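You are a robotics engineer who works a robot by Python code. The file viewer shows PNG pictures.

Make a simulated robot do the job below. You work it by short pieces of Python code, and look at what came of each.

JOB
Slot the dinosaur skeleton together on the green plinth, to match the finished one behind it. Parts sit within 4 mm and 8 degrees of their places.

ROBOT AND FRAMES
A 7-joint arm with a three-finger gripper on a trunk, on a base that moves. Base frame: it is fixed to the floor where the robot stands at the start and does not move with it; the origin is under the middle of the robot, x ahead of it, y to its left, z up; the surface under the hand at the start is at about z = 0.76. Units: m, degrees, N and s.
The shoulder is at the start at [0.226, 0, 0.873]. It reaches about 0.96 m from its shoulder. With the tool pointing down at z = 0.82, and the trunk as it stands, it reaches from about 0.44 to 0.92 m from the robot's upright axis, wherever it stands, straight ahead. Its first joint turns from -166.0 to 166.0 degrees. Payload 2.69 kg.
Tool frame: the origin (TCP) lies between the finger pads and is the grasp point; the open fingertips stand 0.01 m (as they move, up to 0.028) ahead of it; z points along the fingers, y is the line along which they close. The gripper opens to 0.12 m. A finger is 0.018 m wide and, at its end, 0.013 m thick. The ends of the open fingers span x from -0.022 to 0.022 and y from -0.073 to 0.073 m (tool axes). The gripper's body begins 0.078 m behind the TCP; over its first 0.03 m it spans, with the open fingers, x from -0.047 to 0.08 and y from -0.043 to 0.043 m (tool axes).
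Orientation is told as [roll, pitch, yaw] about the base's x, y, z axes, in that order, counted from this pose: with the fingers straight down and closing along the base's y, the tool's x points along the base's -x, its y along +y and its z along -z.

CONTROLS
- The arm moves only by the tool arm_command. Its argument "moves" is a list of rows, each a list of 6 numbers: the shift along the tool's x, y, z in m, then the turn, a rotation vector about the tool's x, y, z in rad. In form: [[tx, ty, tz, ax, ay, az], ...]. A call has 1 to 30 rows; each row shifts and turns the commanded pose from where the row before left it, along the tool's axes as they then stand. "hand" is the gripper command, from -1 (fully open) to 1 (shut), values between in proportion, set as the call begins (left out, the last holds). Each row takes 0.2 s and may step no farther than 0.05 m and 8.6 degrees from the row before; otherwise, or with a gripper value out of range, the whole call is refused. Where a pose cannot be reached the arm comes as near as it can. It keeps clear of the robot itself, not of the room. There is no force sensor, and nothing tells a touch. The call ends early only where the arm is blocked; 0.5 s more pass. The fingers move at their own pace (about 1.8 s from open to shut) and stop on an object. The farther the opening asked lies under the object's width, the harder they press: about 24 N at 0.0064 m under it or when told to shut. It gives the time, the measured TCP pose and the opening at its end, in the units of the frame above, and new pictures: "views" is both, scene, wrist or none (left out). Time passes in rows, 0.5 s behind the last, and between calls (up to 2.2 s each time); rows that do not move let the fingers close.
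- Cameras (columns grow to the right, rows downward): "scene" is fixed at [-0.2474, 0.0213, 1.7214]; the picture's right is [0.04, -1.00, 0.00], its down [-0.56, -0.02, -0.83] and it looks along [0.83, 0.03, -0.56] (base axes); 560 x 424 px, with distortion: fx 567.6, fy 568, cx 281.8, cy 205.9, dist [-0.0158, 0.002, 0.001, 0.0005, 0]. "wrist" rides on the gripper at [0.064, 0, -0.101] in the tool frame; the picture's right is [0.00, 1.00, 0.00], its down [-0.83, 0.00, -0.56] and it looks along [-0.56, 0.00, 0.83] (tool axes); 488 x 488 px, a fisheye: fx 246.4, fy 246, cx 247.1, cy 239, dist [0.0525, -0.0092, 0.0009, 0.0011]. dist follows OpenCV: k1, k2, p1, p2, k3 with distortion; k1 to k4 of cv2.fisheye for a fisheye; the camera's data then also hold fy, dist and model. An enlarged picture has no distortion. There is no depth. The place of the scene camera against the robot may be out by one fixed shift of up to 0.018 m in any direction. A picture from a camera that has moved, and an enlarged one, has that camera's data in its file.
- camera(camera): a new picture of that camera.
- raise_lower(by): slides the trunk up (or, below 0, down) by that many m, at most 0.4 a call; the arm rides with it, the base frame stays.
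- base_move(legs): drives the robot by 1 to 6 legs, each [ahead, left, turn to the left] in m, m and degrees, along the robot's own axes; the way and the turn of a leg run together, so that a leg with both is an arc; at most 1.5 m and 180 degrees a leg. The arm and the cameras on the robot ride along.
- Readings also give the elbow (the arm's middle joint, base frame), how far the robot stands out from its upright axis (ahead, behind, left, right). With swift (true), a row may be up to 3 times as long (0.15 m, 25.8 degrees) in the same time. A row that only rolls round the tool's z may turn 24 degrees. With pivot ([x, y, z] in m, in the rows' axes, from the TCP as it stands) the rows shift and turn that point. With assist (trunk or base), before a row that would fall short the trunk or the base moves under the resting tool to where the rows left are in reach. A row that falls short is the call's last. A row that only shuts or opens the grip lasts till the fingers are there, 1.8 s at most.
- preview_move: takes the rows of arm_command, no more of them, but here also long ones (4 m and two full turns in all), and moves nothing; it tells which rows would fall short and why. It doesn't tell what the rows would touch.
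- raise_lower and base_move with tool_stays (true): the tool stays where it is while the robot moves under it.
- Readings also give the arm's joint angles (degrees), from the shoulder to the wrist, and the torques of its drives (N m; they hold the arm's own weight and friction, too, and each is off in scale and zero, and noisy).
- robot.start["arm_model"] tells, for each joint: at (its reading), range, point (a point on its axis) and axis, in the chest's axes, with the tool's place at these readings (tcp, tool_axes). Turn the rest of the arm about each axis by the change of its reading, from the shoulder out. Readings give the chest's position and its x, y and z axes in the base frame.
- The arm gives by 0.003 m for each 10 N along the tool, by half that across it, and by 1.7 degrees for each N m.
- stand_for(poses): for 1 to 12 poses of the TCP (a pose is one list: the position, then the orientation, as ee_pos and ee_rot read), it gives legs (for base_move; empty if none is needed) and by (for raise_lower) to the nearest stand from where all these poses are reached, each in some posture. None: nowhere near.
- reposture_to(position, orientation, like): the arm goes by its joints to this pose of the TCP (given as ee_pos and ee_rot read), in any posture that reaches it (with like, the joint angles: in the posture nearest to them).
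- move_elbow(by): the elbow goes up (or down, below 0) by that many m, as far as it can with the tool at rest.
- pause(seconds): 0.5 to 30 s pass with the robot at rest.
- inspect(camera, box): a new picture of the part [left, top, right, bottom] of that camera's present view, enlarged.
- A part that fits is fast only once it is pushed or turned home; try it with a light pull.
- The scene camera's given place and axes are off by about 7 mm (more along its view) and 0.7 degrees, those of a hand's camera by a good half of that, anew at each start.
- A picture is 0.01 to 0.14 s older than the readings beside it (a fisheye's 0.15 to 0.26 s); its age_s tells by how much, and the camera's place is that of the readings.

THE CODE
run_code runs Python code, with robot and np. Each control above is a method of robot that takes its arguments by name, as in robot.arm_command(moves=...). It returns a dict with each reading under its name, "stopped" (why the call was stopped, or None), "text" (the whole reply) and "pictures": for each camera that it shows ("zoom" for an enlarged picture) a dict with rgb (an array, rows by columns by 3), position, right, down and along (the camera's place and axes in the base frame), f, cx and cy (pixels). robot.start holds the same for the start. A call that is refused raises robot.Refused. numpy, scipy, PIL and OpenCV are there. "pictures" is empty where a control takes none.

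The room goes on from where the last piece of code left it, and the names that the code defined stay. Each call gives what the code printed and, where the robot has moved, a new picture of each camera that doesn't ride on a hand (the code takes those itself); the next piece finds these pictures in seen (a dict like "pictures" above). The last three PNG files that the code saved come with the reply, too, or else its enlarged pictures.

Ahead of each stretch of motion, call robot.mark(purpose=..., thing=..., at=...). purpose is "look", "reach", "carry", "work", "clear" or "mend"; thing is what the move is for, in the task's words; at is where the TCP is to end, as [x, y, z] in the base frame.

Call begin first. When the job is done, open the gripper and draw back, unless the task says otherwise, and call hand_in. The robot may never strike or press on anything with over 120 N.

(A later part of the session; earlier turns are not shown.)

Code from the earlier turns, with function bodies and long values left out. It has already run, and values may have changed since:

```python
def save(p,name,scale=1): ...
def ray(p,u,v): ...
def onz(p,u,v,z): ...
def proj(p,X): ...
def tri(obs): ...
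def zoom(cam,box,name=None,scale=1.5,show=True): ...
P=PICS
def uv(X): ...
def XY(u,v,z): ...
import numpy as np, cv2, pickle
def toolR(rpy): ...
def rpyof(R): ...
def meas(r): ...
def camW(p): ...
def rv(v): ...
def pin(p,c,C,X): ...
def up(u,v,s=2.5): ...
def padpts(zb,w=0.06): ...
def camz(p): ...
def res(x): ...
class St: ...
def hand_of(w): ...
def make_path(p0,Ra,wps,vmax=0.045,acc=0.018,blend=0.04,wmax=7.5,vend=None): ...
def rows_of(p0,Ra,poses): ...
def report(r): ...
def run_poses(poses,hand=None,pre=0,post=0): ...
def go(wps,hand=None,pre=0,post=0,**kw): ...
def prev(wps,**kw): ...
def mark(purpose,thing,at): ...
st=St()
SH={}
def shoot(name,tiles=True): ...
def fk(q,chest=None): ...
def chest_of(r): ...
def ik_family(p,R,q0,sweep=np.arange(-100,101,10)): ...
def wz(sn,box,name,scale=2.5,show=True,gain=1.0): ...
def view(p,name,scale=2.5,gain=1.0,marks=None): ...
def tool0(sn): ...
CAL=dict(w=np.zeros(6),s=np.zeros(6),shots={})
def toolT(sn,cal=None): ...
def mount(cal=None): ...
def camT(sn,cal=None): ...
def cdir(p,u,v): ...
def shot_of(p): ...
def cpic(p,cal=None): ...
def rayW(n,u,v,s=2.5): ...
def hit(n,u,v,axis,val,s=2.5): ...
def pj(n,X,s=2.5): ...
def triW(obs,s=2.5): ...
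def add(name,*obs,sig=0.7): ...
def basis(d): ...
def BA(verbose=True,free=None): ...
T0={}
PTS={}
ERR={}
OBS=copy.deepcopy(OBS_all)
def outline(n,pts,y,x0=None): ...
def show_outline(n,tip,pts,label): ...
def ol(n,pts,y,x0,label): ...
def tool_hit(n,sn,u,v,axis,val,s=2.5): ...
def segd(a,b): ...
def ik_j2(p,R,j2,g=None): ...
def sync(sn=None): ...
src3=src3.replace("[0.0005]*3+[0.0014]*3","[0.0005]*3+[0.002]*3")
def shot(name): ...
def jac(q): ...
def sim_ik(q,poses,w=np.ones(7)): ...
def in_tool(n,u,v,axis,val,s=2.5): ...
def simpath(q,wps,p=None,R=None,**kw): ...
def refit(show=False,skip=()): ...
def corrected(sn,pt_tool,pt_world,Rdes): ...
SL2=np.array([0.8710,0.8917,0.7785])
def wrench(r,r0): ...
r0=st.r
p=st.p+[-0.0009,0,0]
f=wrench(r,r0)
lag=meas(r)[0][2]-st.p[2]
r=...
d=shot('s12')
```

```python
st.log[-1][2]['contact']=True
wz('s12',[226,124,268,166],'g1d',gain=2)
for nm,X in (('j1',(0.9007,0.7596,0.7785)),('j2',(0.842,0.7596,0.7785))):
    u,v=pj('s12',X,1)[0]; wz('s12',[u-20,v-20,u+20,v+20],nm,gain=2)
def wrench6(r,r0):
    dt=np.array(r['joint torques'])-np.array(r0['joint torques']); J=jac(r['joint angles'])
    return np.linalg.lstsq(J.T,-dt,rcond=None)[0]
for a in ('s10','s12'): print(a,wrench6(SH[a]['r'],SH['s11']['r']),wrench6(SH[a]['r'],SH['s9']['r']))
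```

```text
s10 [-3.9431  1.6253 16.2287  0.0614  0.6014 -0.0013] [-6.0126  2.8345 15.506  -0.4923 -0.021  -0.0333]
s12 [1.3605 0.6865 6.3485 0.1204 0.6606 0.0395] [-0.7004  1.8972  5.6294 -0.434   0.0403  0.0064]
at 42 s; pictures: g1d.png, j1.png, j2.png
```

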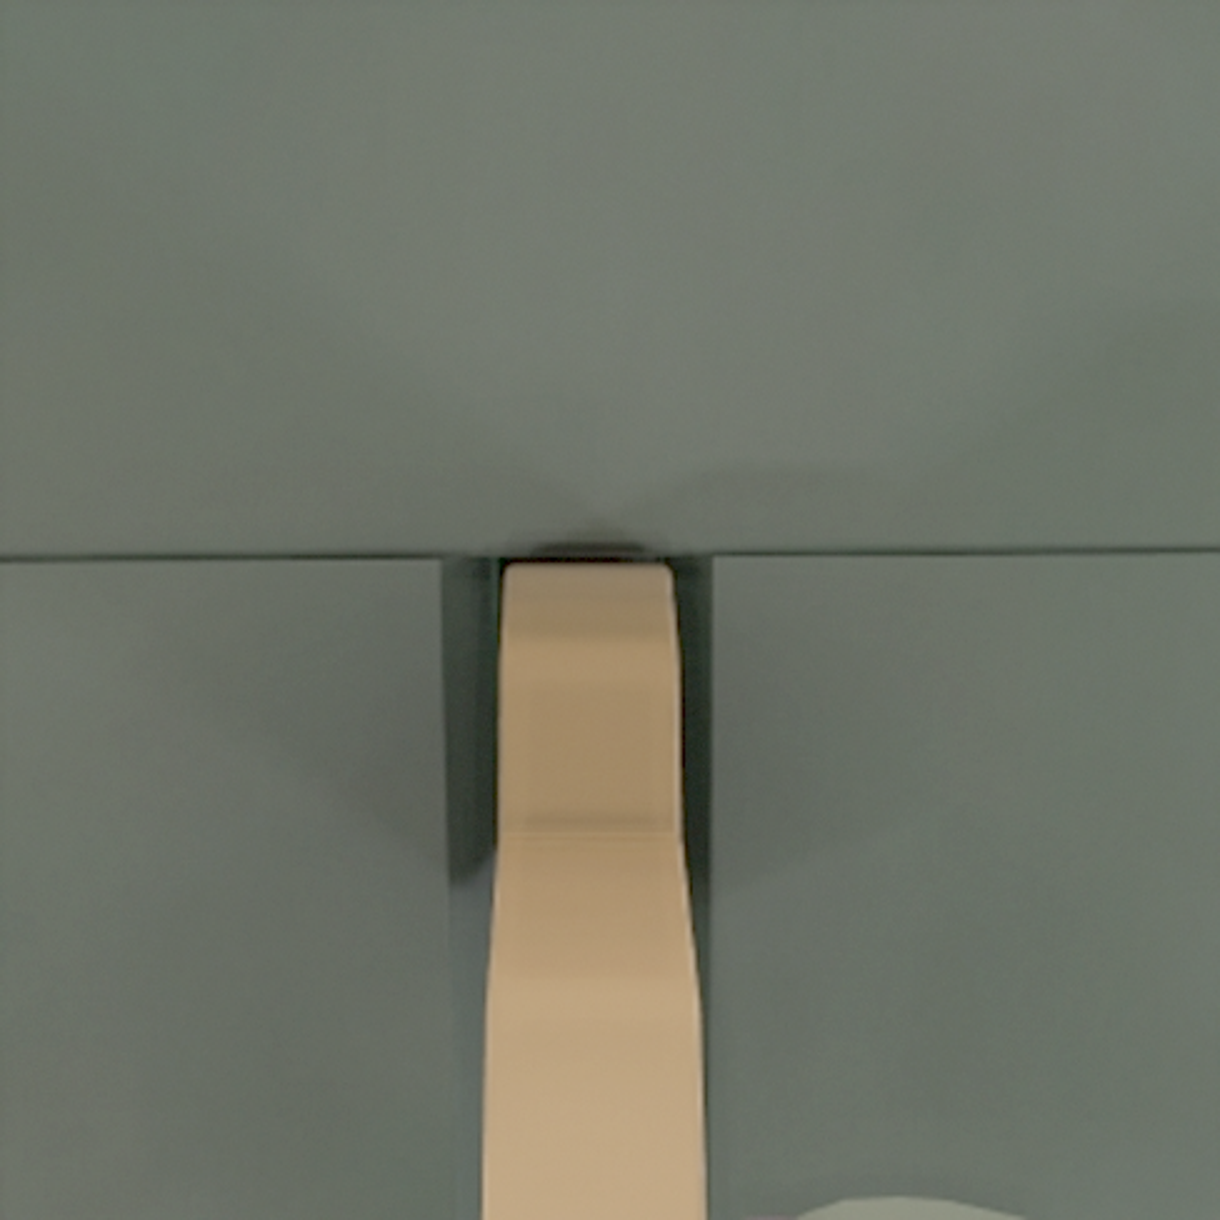

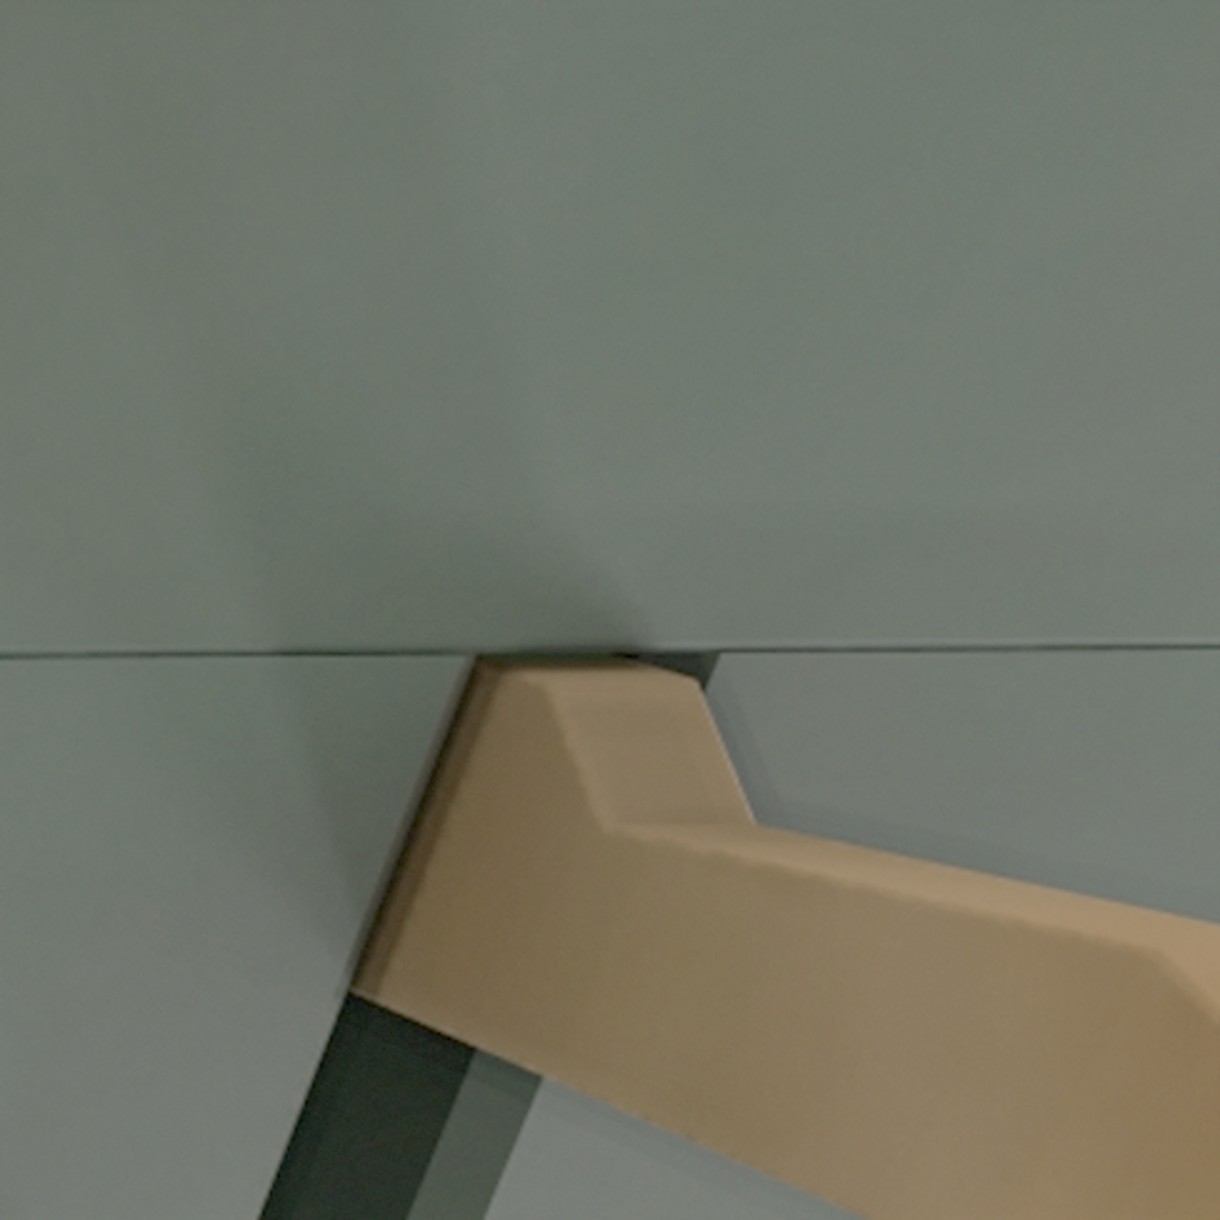

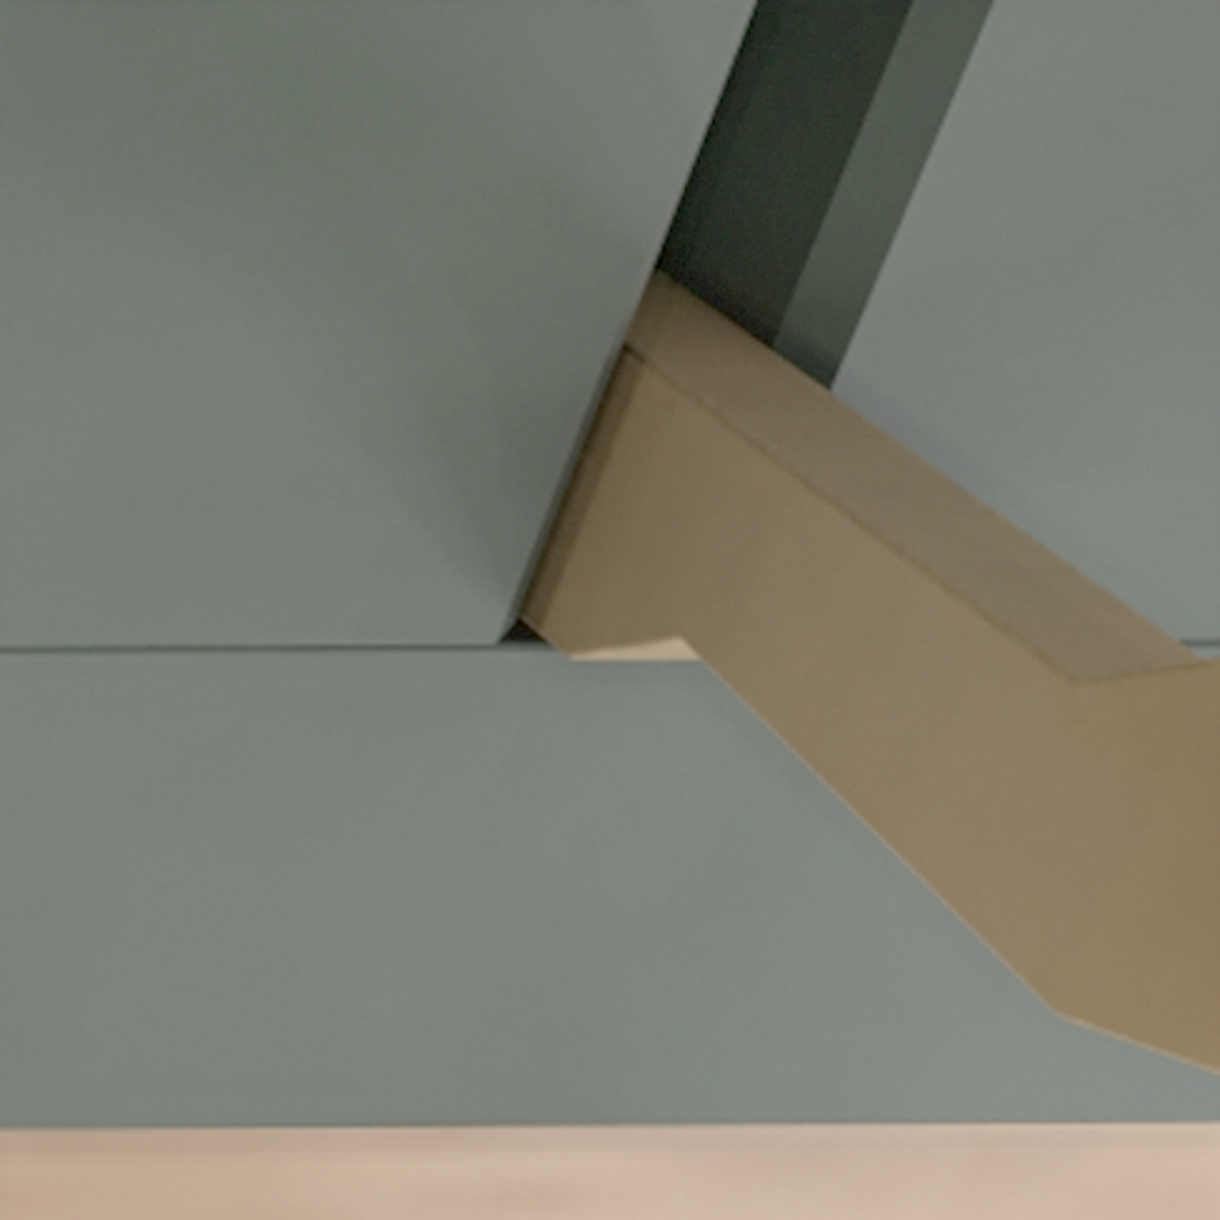

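```python
a=hit('j1',476,655,2,0.7785); b=hit('j2',499,643,2,0.7785); print(a,b,a[0]-b[0])
yl=0.5*(a[1]+b[1])-0.002
k1=hit('j1',545,683,1,yl); k2=hit('j2',570,660,1,yl); print(k1,k2,k1[0]-k2[0])
print(hit('j1',608,828,1,yl),hit('j2',683,638,1,yl))
print(hit('j1',700,682,1,yl-0.006), hit('j1',620,655,1,yl-0.006))
```

```text
[0.9005 0.7627 0.7785] [0.8413 0.7628 0.7785] 0.05925642602244985
[0.8998 0.7607 0.7801] [0.8414 0.7607 0.7804] 0.05838214017698973
[0.8958 0.7607 0.7865] [0.8456 0.7607 0.7863]
[0.8998 0.7547 0.7802] [0.8999 0.7547 0.7755]
at 42 s; pictures: none, as the robot has not moved
```

```python
r0=SH['s11']['r']; p=st.p.copy()
r=run_poses([(p+[-0.0002,0,0.0028],st.R),(p+[-0.0006,0.0002,0.003],st.R),(p+[-0.0006,0.0002,0.002],st.R),(p+[-0.0006,0.0002,-0.0005],st.R)])
f=wrench(r,r0); lag=meas(r)[0][2]-st.p[2]; print('force',f,'lag',lag)
if f[2]<4 and lag<0.002:
    mark('carry','second leg pair',(SL2[0],SL2[1],0.846))
    r=go([((st.p[0],st.p[1],0.8432),None)],acc=0.004,vmax=0.006,post=1)
    print('force',wrench(r,r0))
st.log[-1][2]['contact']=True
d=shot('s13')
wz('s13',[190,110,310,270],'g2c',gain=1.8)
```

```text
t 43.6 meas [0.8692 0.8906 0.8558] [  0.2   0.2 179.8] | cmd [0.8694 0.8911 0.855 ] [  0.16   0.3  179.61] | grip 0.0059 stopped None
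   q [-37.3, 105.7, 94.2, 94.9, 74.7, 84.4, -57.7] elbow [0.65  1.178 1.116] trunk [-0.599, 0.014] tau [0.29, 16.89, -10.51, -2.87, 0.19, -0.02, 0.16]
   EXTRA {"joints allow a turn about the tool's z of": [230.0, -120.0]}
force [0.267  1.104  1.6064] lag 0.0007908975795732909
t 44.6 meas [0.8698 0.8916 0.8466] [  0.2   0.2 179.8] | cmd [0.8694 0.8911 0.8432] [  0.16   0.3  179.61] | grip 0.0059 stopped None
   q [-37.2, 105.0, 95.0, 95.0, 75.4, 83.7, -57.8] elbow [0.651 1.176 1.109] trunk [-0.599, 0.014] tau [0.13, 14.44, -7.9, -2.28, -0.09, 0.15, 0.11]
   EXTRA {"joints allow a turn about the tool's z of": [230.0, -120.0]}
force [0.8512 0.7086 8.0875]
at 45 s; pictures: scene, g2c.png
```

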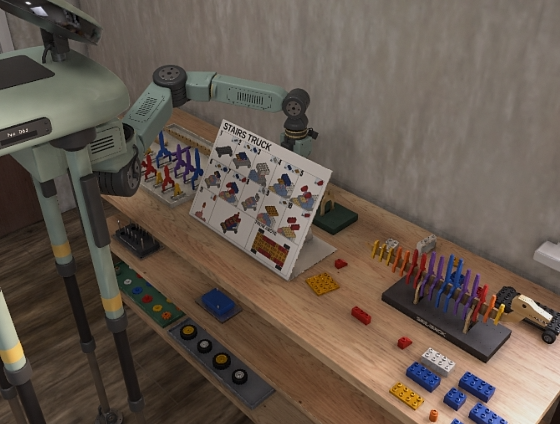

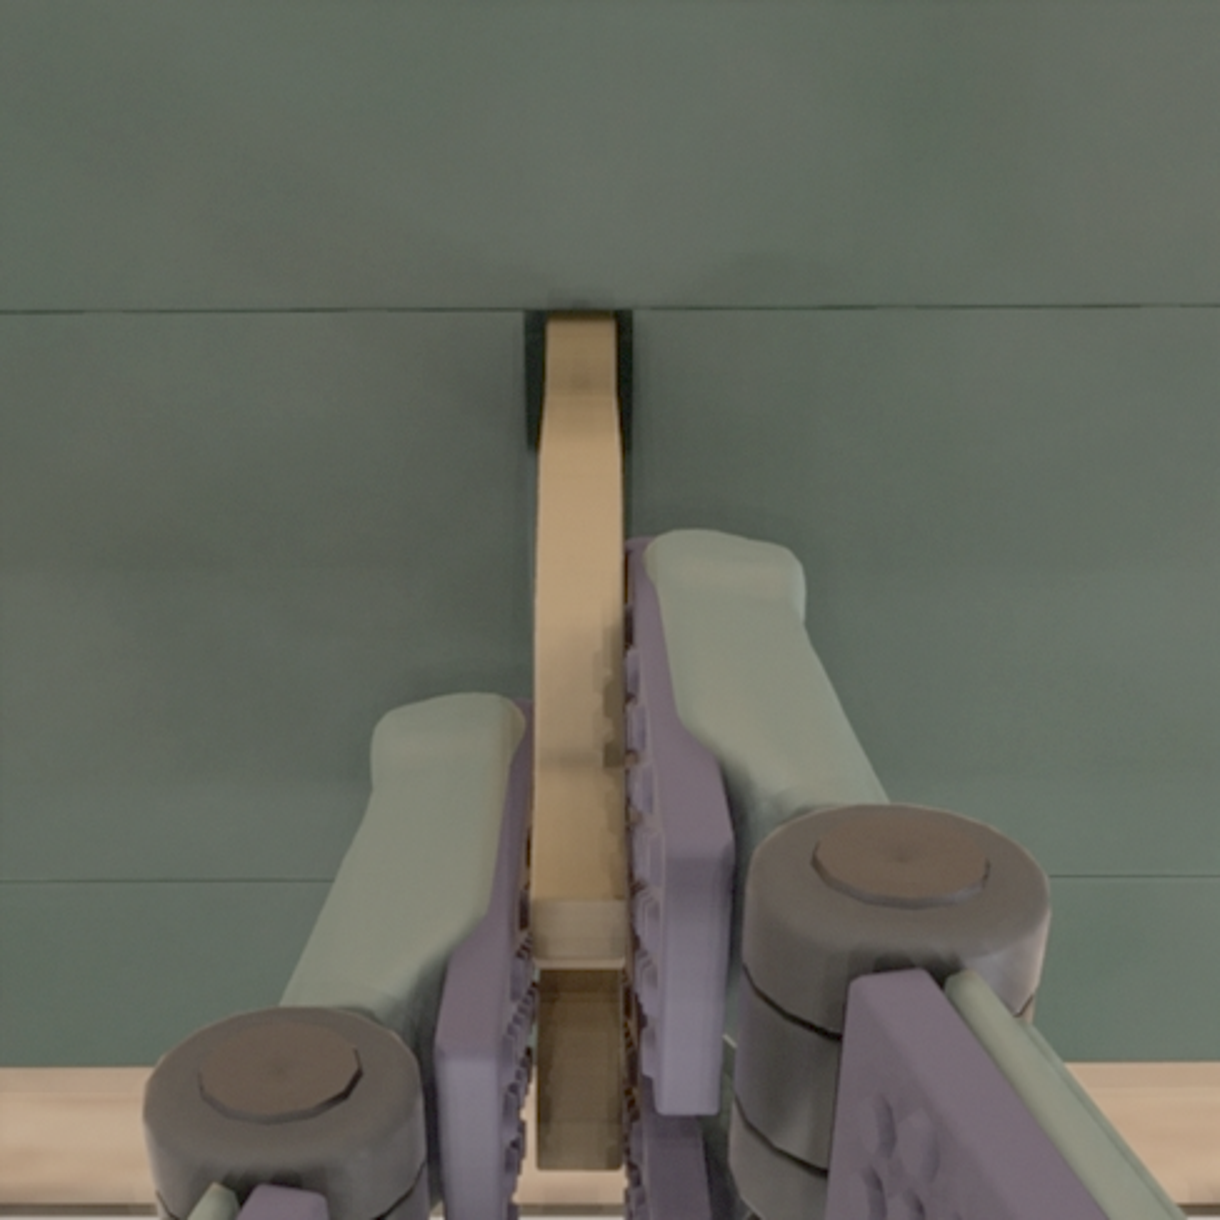

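```python
wz('s13',[375,130,488,250],'i3',gain=1.8)
wz('s13',[120,100,215,260],'i4',gain=1.8)
wz('s13',[0,130,130,380],'i5',gain=1.3)
```

```text
at 45 s; pictures: i3.png, i4.png, i5.png
```

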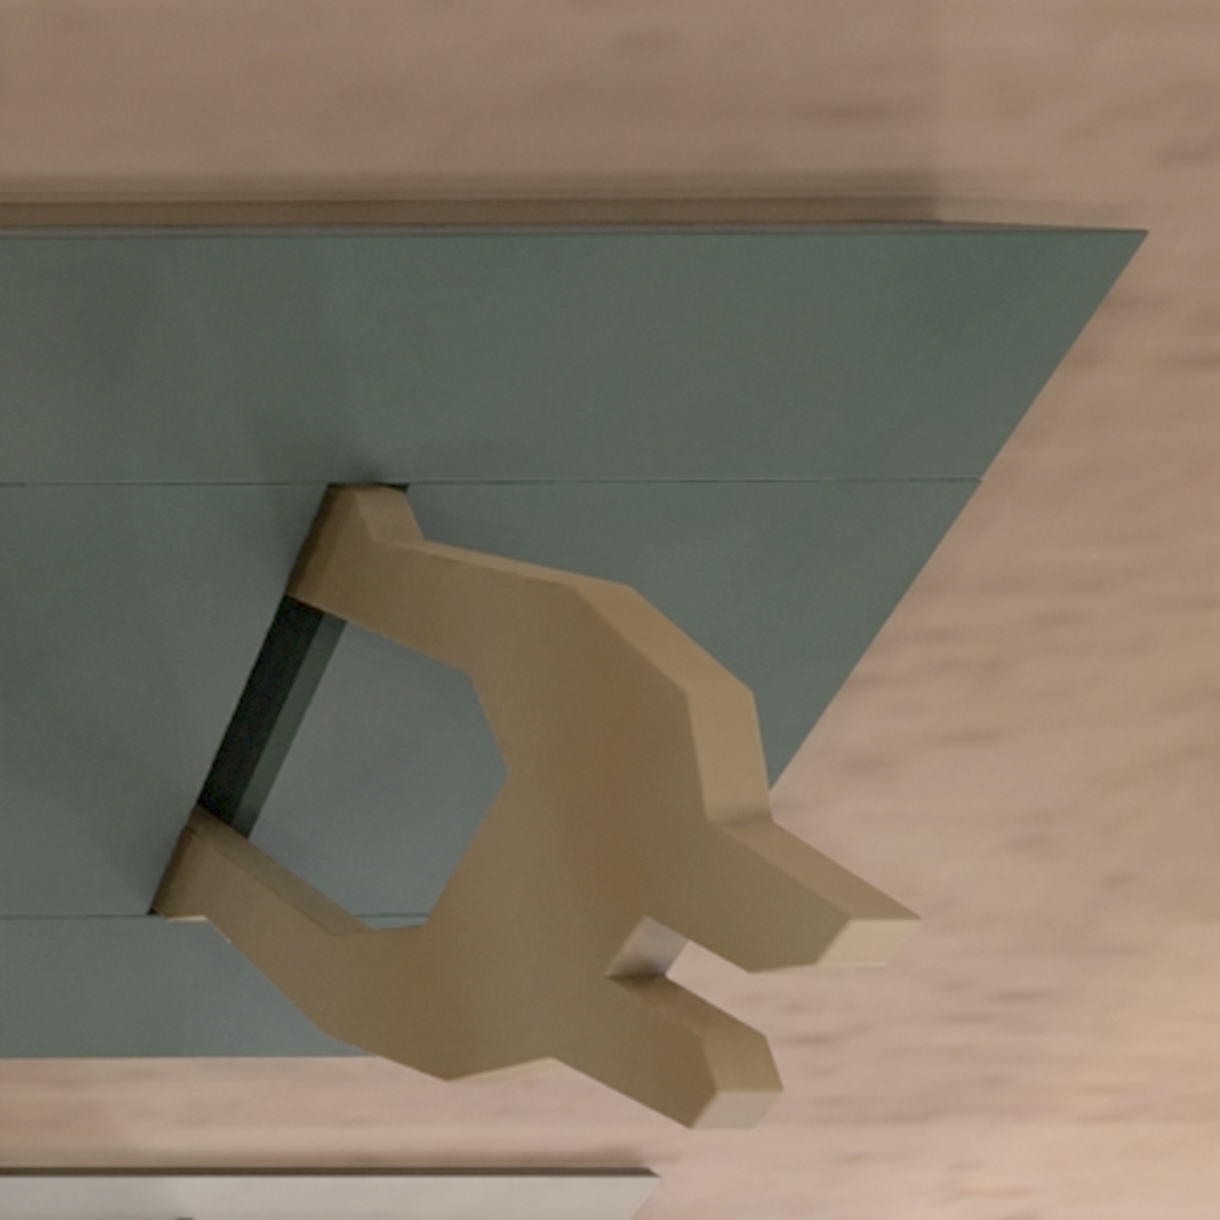

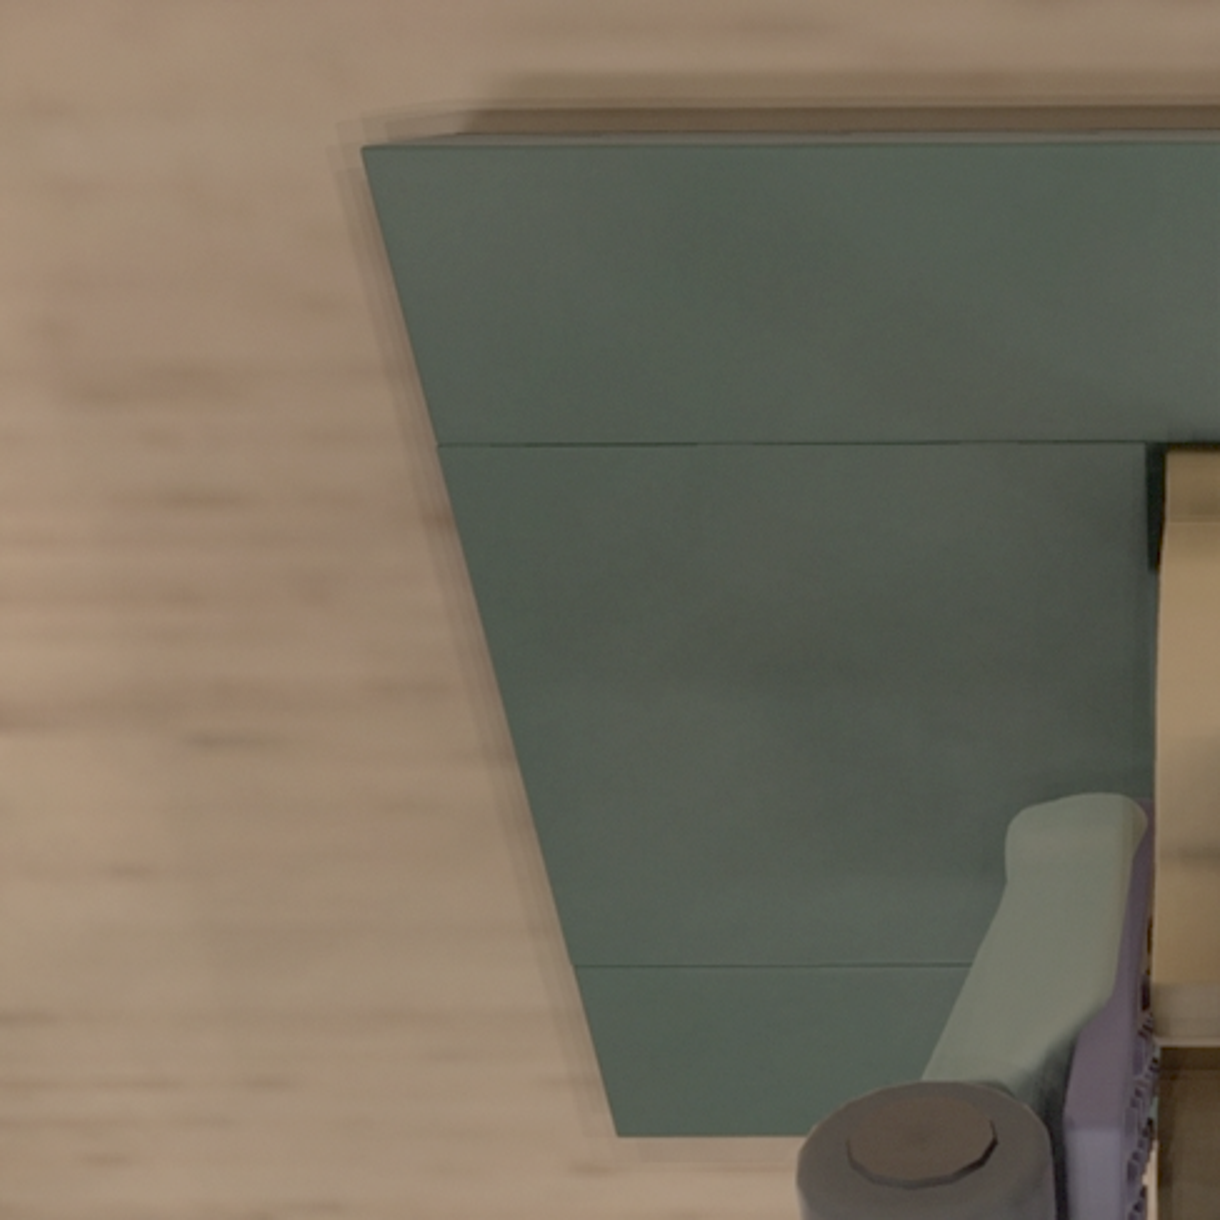

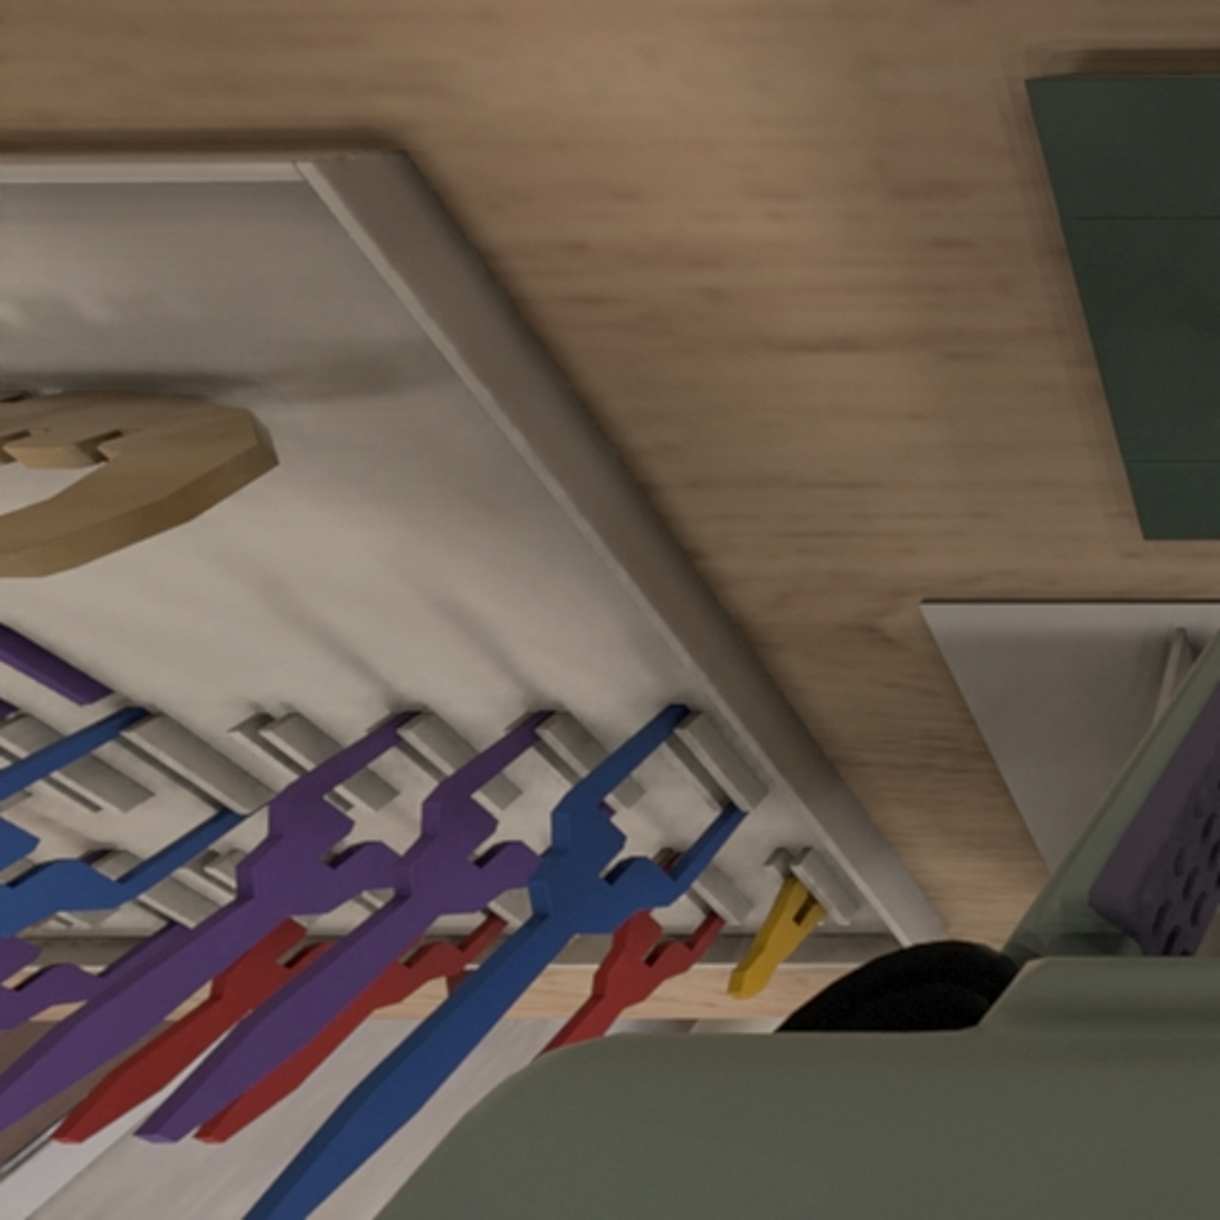

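```python
OBS['horn1a']=[o for o in OBS['horn1a'] if o[0]!='scene']
add('gBRt',('i3',1148,231)); add('gBLt',('i4',362,147)); add('gFLt',('i4',618,1135)); add('s1fl',('i3',328,484),sig=1); add('s1fr',('i3',409,483),sig=1); add('s1nl',('i3',146,915),sig=1)
add('s2fl',('i4',1145,442),('g2c',525,310),sig=1); add('s2fr',('g2c',634,309),sig=1)
add('horn1a',('i3',851,919)); add('horn1b',('i3',921,918)); add('horn1c',('i3',690,1128)); add('horn1d',('i3',756,1128))
add('trBR',('i5',311,162),('c7',577,187),sig=1); add('cardfoot',('i5',919,603),sig=1); add('b1',('i5',158,1138),sig=1)
for k,(u,v) in dict(b4=(199,670),b5=(65,555),b2=(748,579),b1=(921,565),f3=(493,709),f6=(97,716),f8=(17,594)).items(): add(k,('s4',u,v,2),sig=0.8)
LOOSE={'s2','s3','s5','s9','s8'}
src3=src3.replace("if s=='s0' else [0.0005]*3+[0.002]*3","if s=='s0' else ([0.003]*3+[0.007]*3 if s in LOOSE else [0.0006]*3+[0.002]*3)"); exec(src3)
BA(verbose=False)
for s in CAL['shots']: print(s,(CAL['shots'][s][:3]*1000).round(2),np.degrees(CAL['shots'][s][3:]).round(2))
print({k:round(float(v),1) for k,v in ERR.items() if v>1.2})
for k in ['gFLt','gFRt','gBRt','gBLt','s1fl','s1fr','s2fl','s2fr','horn1a','horn1b','horn1c','horn1d','nk1','nk2','nk3','nk4','tail_f','tail_n','trBR','trBL','trFR','trFL']+['b%d'%i for i in (0,1,2,4,5,6,7,8)]+['f%d'%i for i in (0,1,2,3,4,6,7,8)]: print(k,PTS[k],ERR[k].round(1))
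view(P['c6'],'c6',gain=1.3)
zoom('scene',[165,120,215,158],'k1',2.5)
```

```text
BA n 63 obs 200 rms 0.53 zt 0.7579 +- 0.0011
 mount [0.08 0.9  4.09] [ 0.21 -0.01 -0.02] sd [0.62 0.56 0.86] [0.09 0.11 0.1 ]
 scene [  2.3  11.7 -10.2] [ 0.33 -0.53  0.44]
s0 [ 0.02  0.24 -0.22] [-0.1  -0.    0.02]
s1 [ 0.23 -0.03  0.02] [ 0.02 -0.06  0.06]
s13 [-0.06 -0.38 -0.58] [-0.05 -0.03 -0.01]
s2 [-1.1   0.74  1.07] [-0.1  -0.09  0.06]
s3 [-0.28 -0.8  -0.23] [-0.23  0.02 -0.73]
s4 [-0.09  0.39  0.51] [ 0.02  0.04 -0.02]
s5 [-0.8  -0.2  -0.34] [ 0.02 -0.03 -0.04]
s9 [ 0.09 -1.52  5.16] [ 0.01  0.   -0.  ]
{'f0': 1.2, 'f8': 1.9, 'f7': 1.5, 'b4': 1.3, 'b5': 1.4, 'mFLt': 1.6}
gFLt [0.8152 0.9661 0.7789] 0.5
gFRt [0.8166 0.6868 0.779 ] 0.7
gBRt [0.9258 0.6871 0.7791] 0.4
gBLt [0.9247 0.9664 0.7791] 0.6
s1fl [0.9002 0.7645 0.7794] 1.1
s1fr [0.9002 0.7547 0.7791] 0.9
s2fl [0.8996 0.8965 0.7792] 0.4
s2fr [0.8997 0.8866 0.7798] 0.2
horn1a [0.8815 0.763  0.8515] 0.1
horn1b [0.8815 0.7572 0.8514] 0.4
horn1c [0.8594 0.7622 0.8507] 0.6
horn1d [0.8598 0.7567 0.8512] 0.3
nk1 [0.8523 1.1713 0.8347] 0.4
nk2 [0.8531 1.1506 0.833 ] 0.6
nk3 [0.8475 1.1498 0.8322] 0.4
nk4 [0.8467 1.1707 0.8338] 0.0
tail_f [0.8514 1.5687 0.7779] 0.6
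tail_n [0.845  1.5668 0.7788] 0.9
trBR [0.9097 1.1217 0.7751] 0.1
trBL [0.9084 1.589  0.7707] 0.5
trFR [0.5664 1.1187 0.7742] 0.6
trFL [0.563  1.5832 0.7722] 0.5
b0 [0.7023 1.156  0.8983] 0.6
b1 [0.7021 1.205  0.8761] 0.5
b2 [0.7017 1.2541 0.876 ] 0.8
b4 [0.701  1.3521 0.8982] 1.3
b5 [0.7008 1.4021 0.8753] 1.4
b6 [0.7002 1.451  0.8069] 0.8
b7 [0.6998 1.5002 0.826 ] 0.8
b8 [0.6993 1.5498 0.8257] 0.7
f0 [0.6174 1.1549 0.8081] 1.2
f1 [0.6171 1.2049 0.8519] 0.1
f2 [0.6167 1.2518 0.8085] 1.1
f3 [0.6163 1.3027 0.852 ] 0.9
f4 [0.6155 1.3514 0.8517] 0.5
f6 [0.6153 1.4499 0.8756] 0.7
f7 [0.6158 1.5002 0.8058] 1.5
f8 [0.6144 1.5486 0.8258] 1.9
at 45 s; pictures: c6.png, k1.png
```

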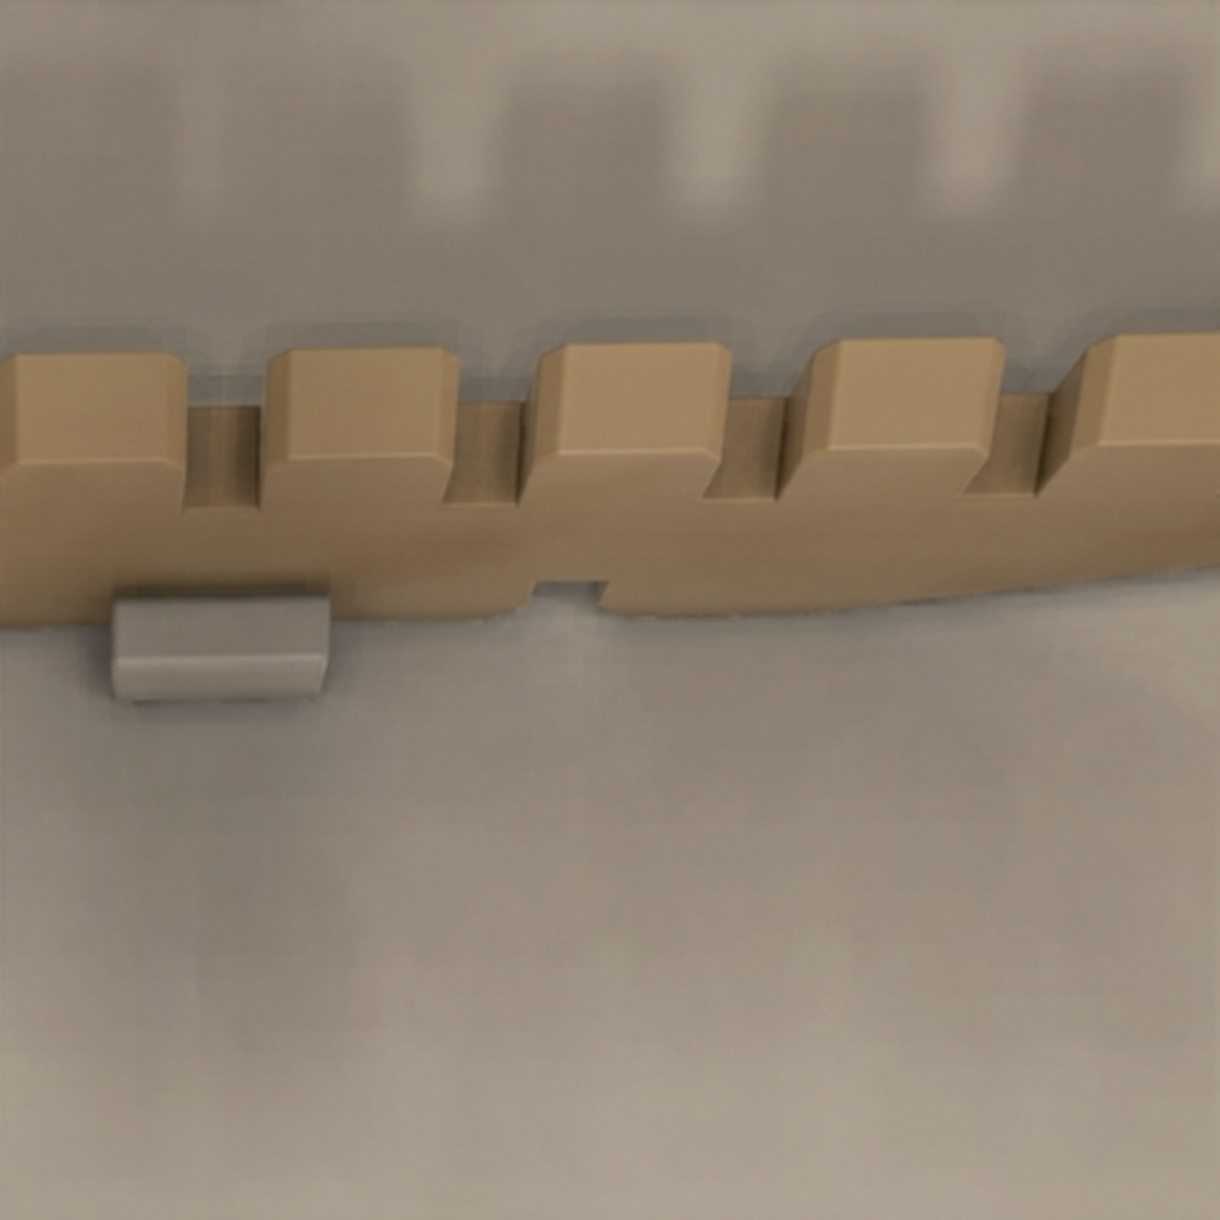

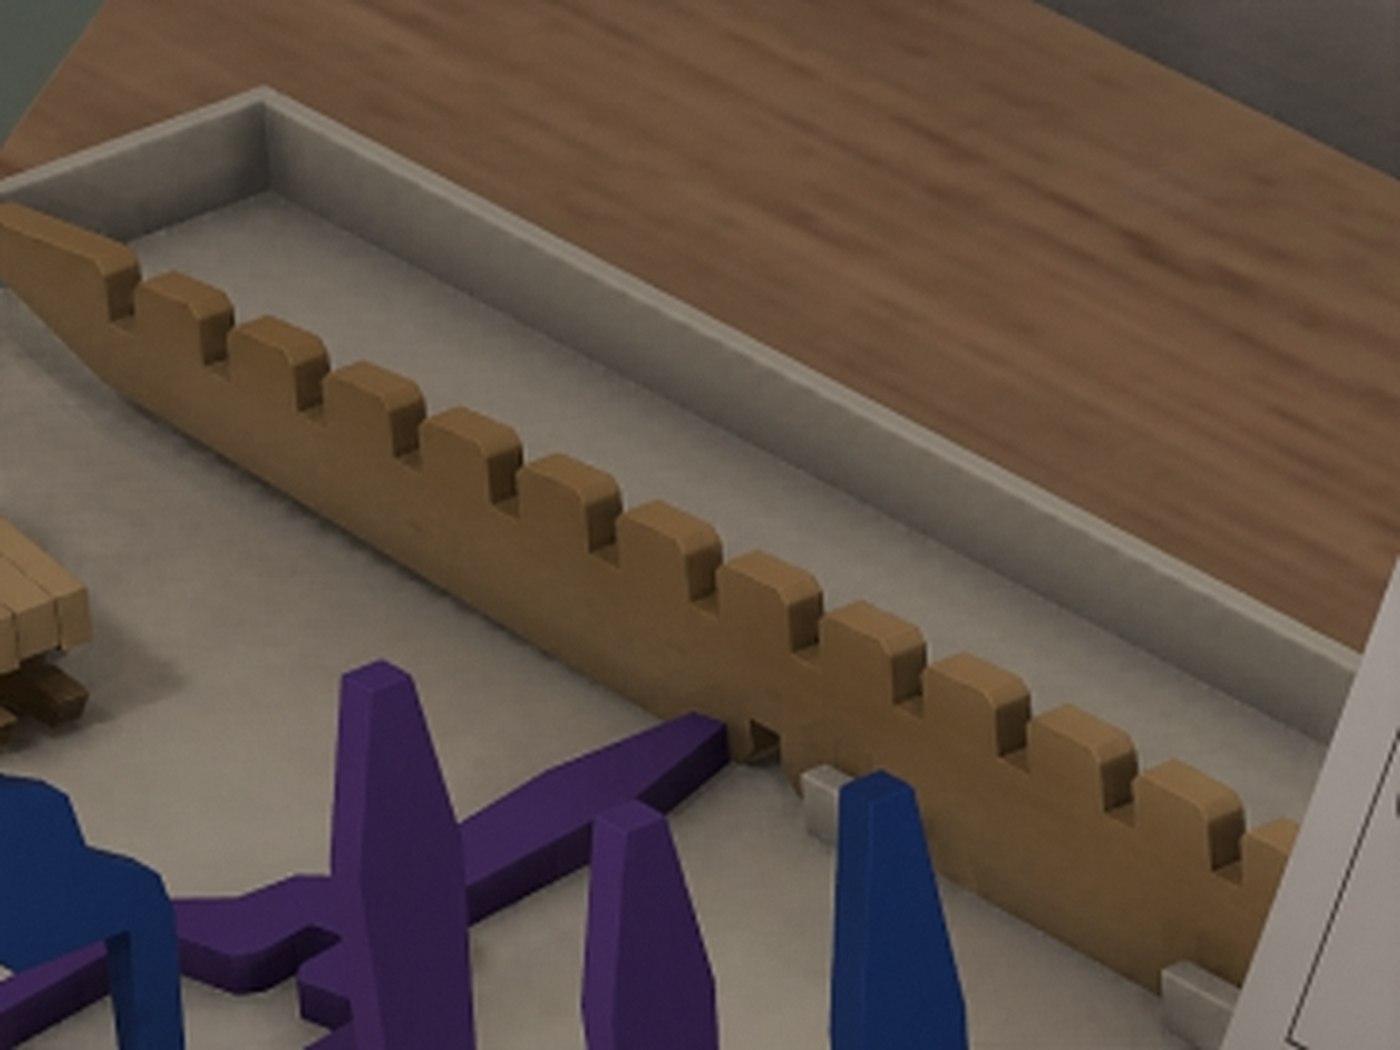

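```python
zoom('scene',[128,122,212,185],'k2',2.5)
zoom('scene',[148,132,198,170],'k3',2.5,show=False); view(P['k3'],'k3',2.5,1.4)
wz('s13',[0,220,60,330],'i6',gain=1.3)
```

```text
at 45 s; pictures: k2.png, k3.png, i6.png
```

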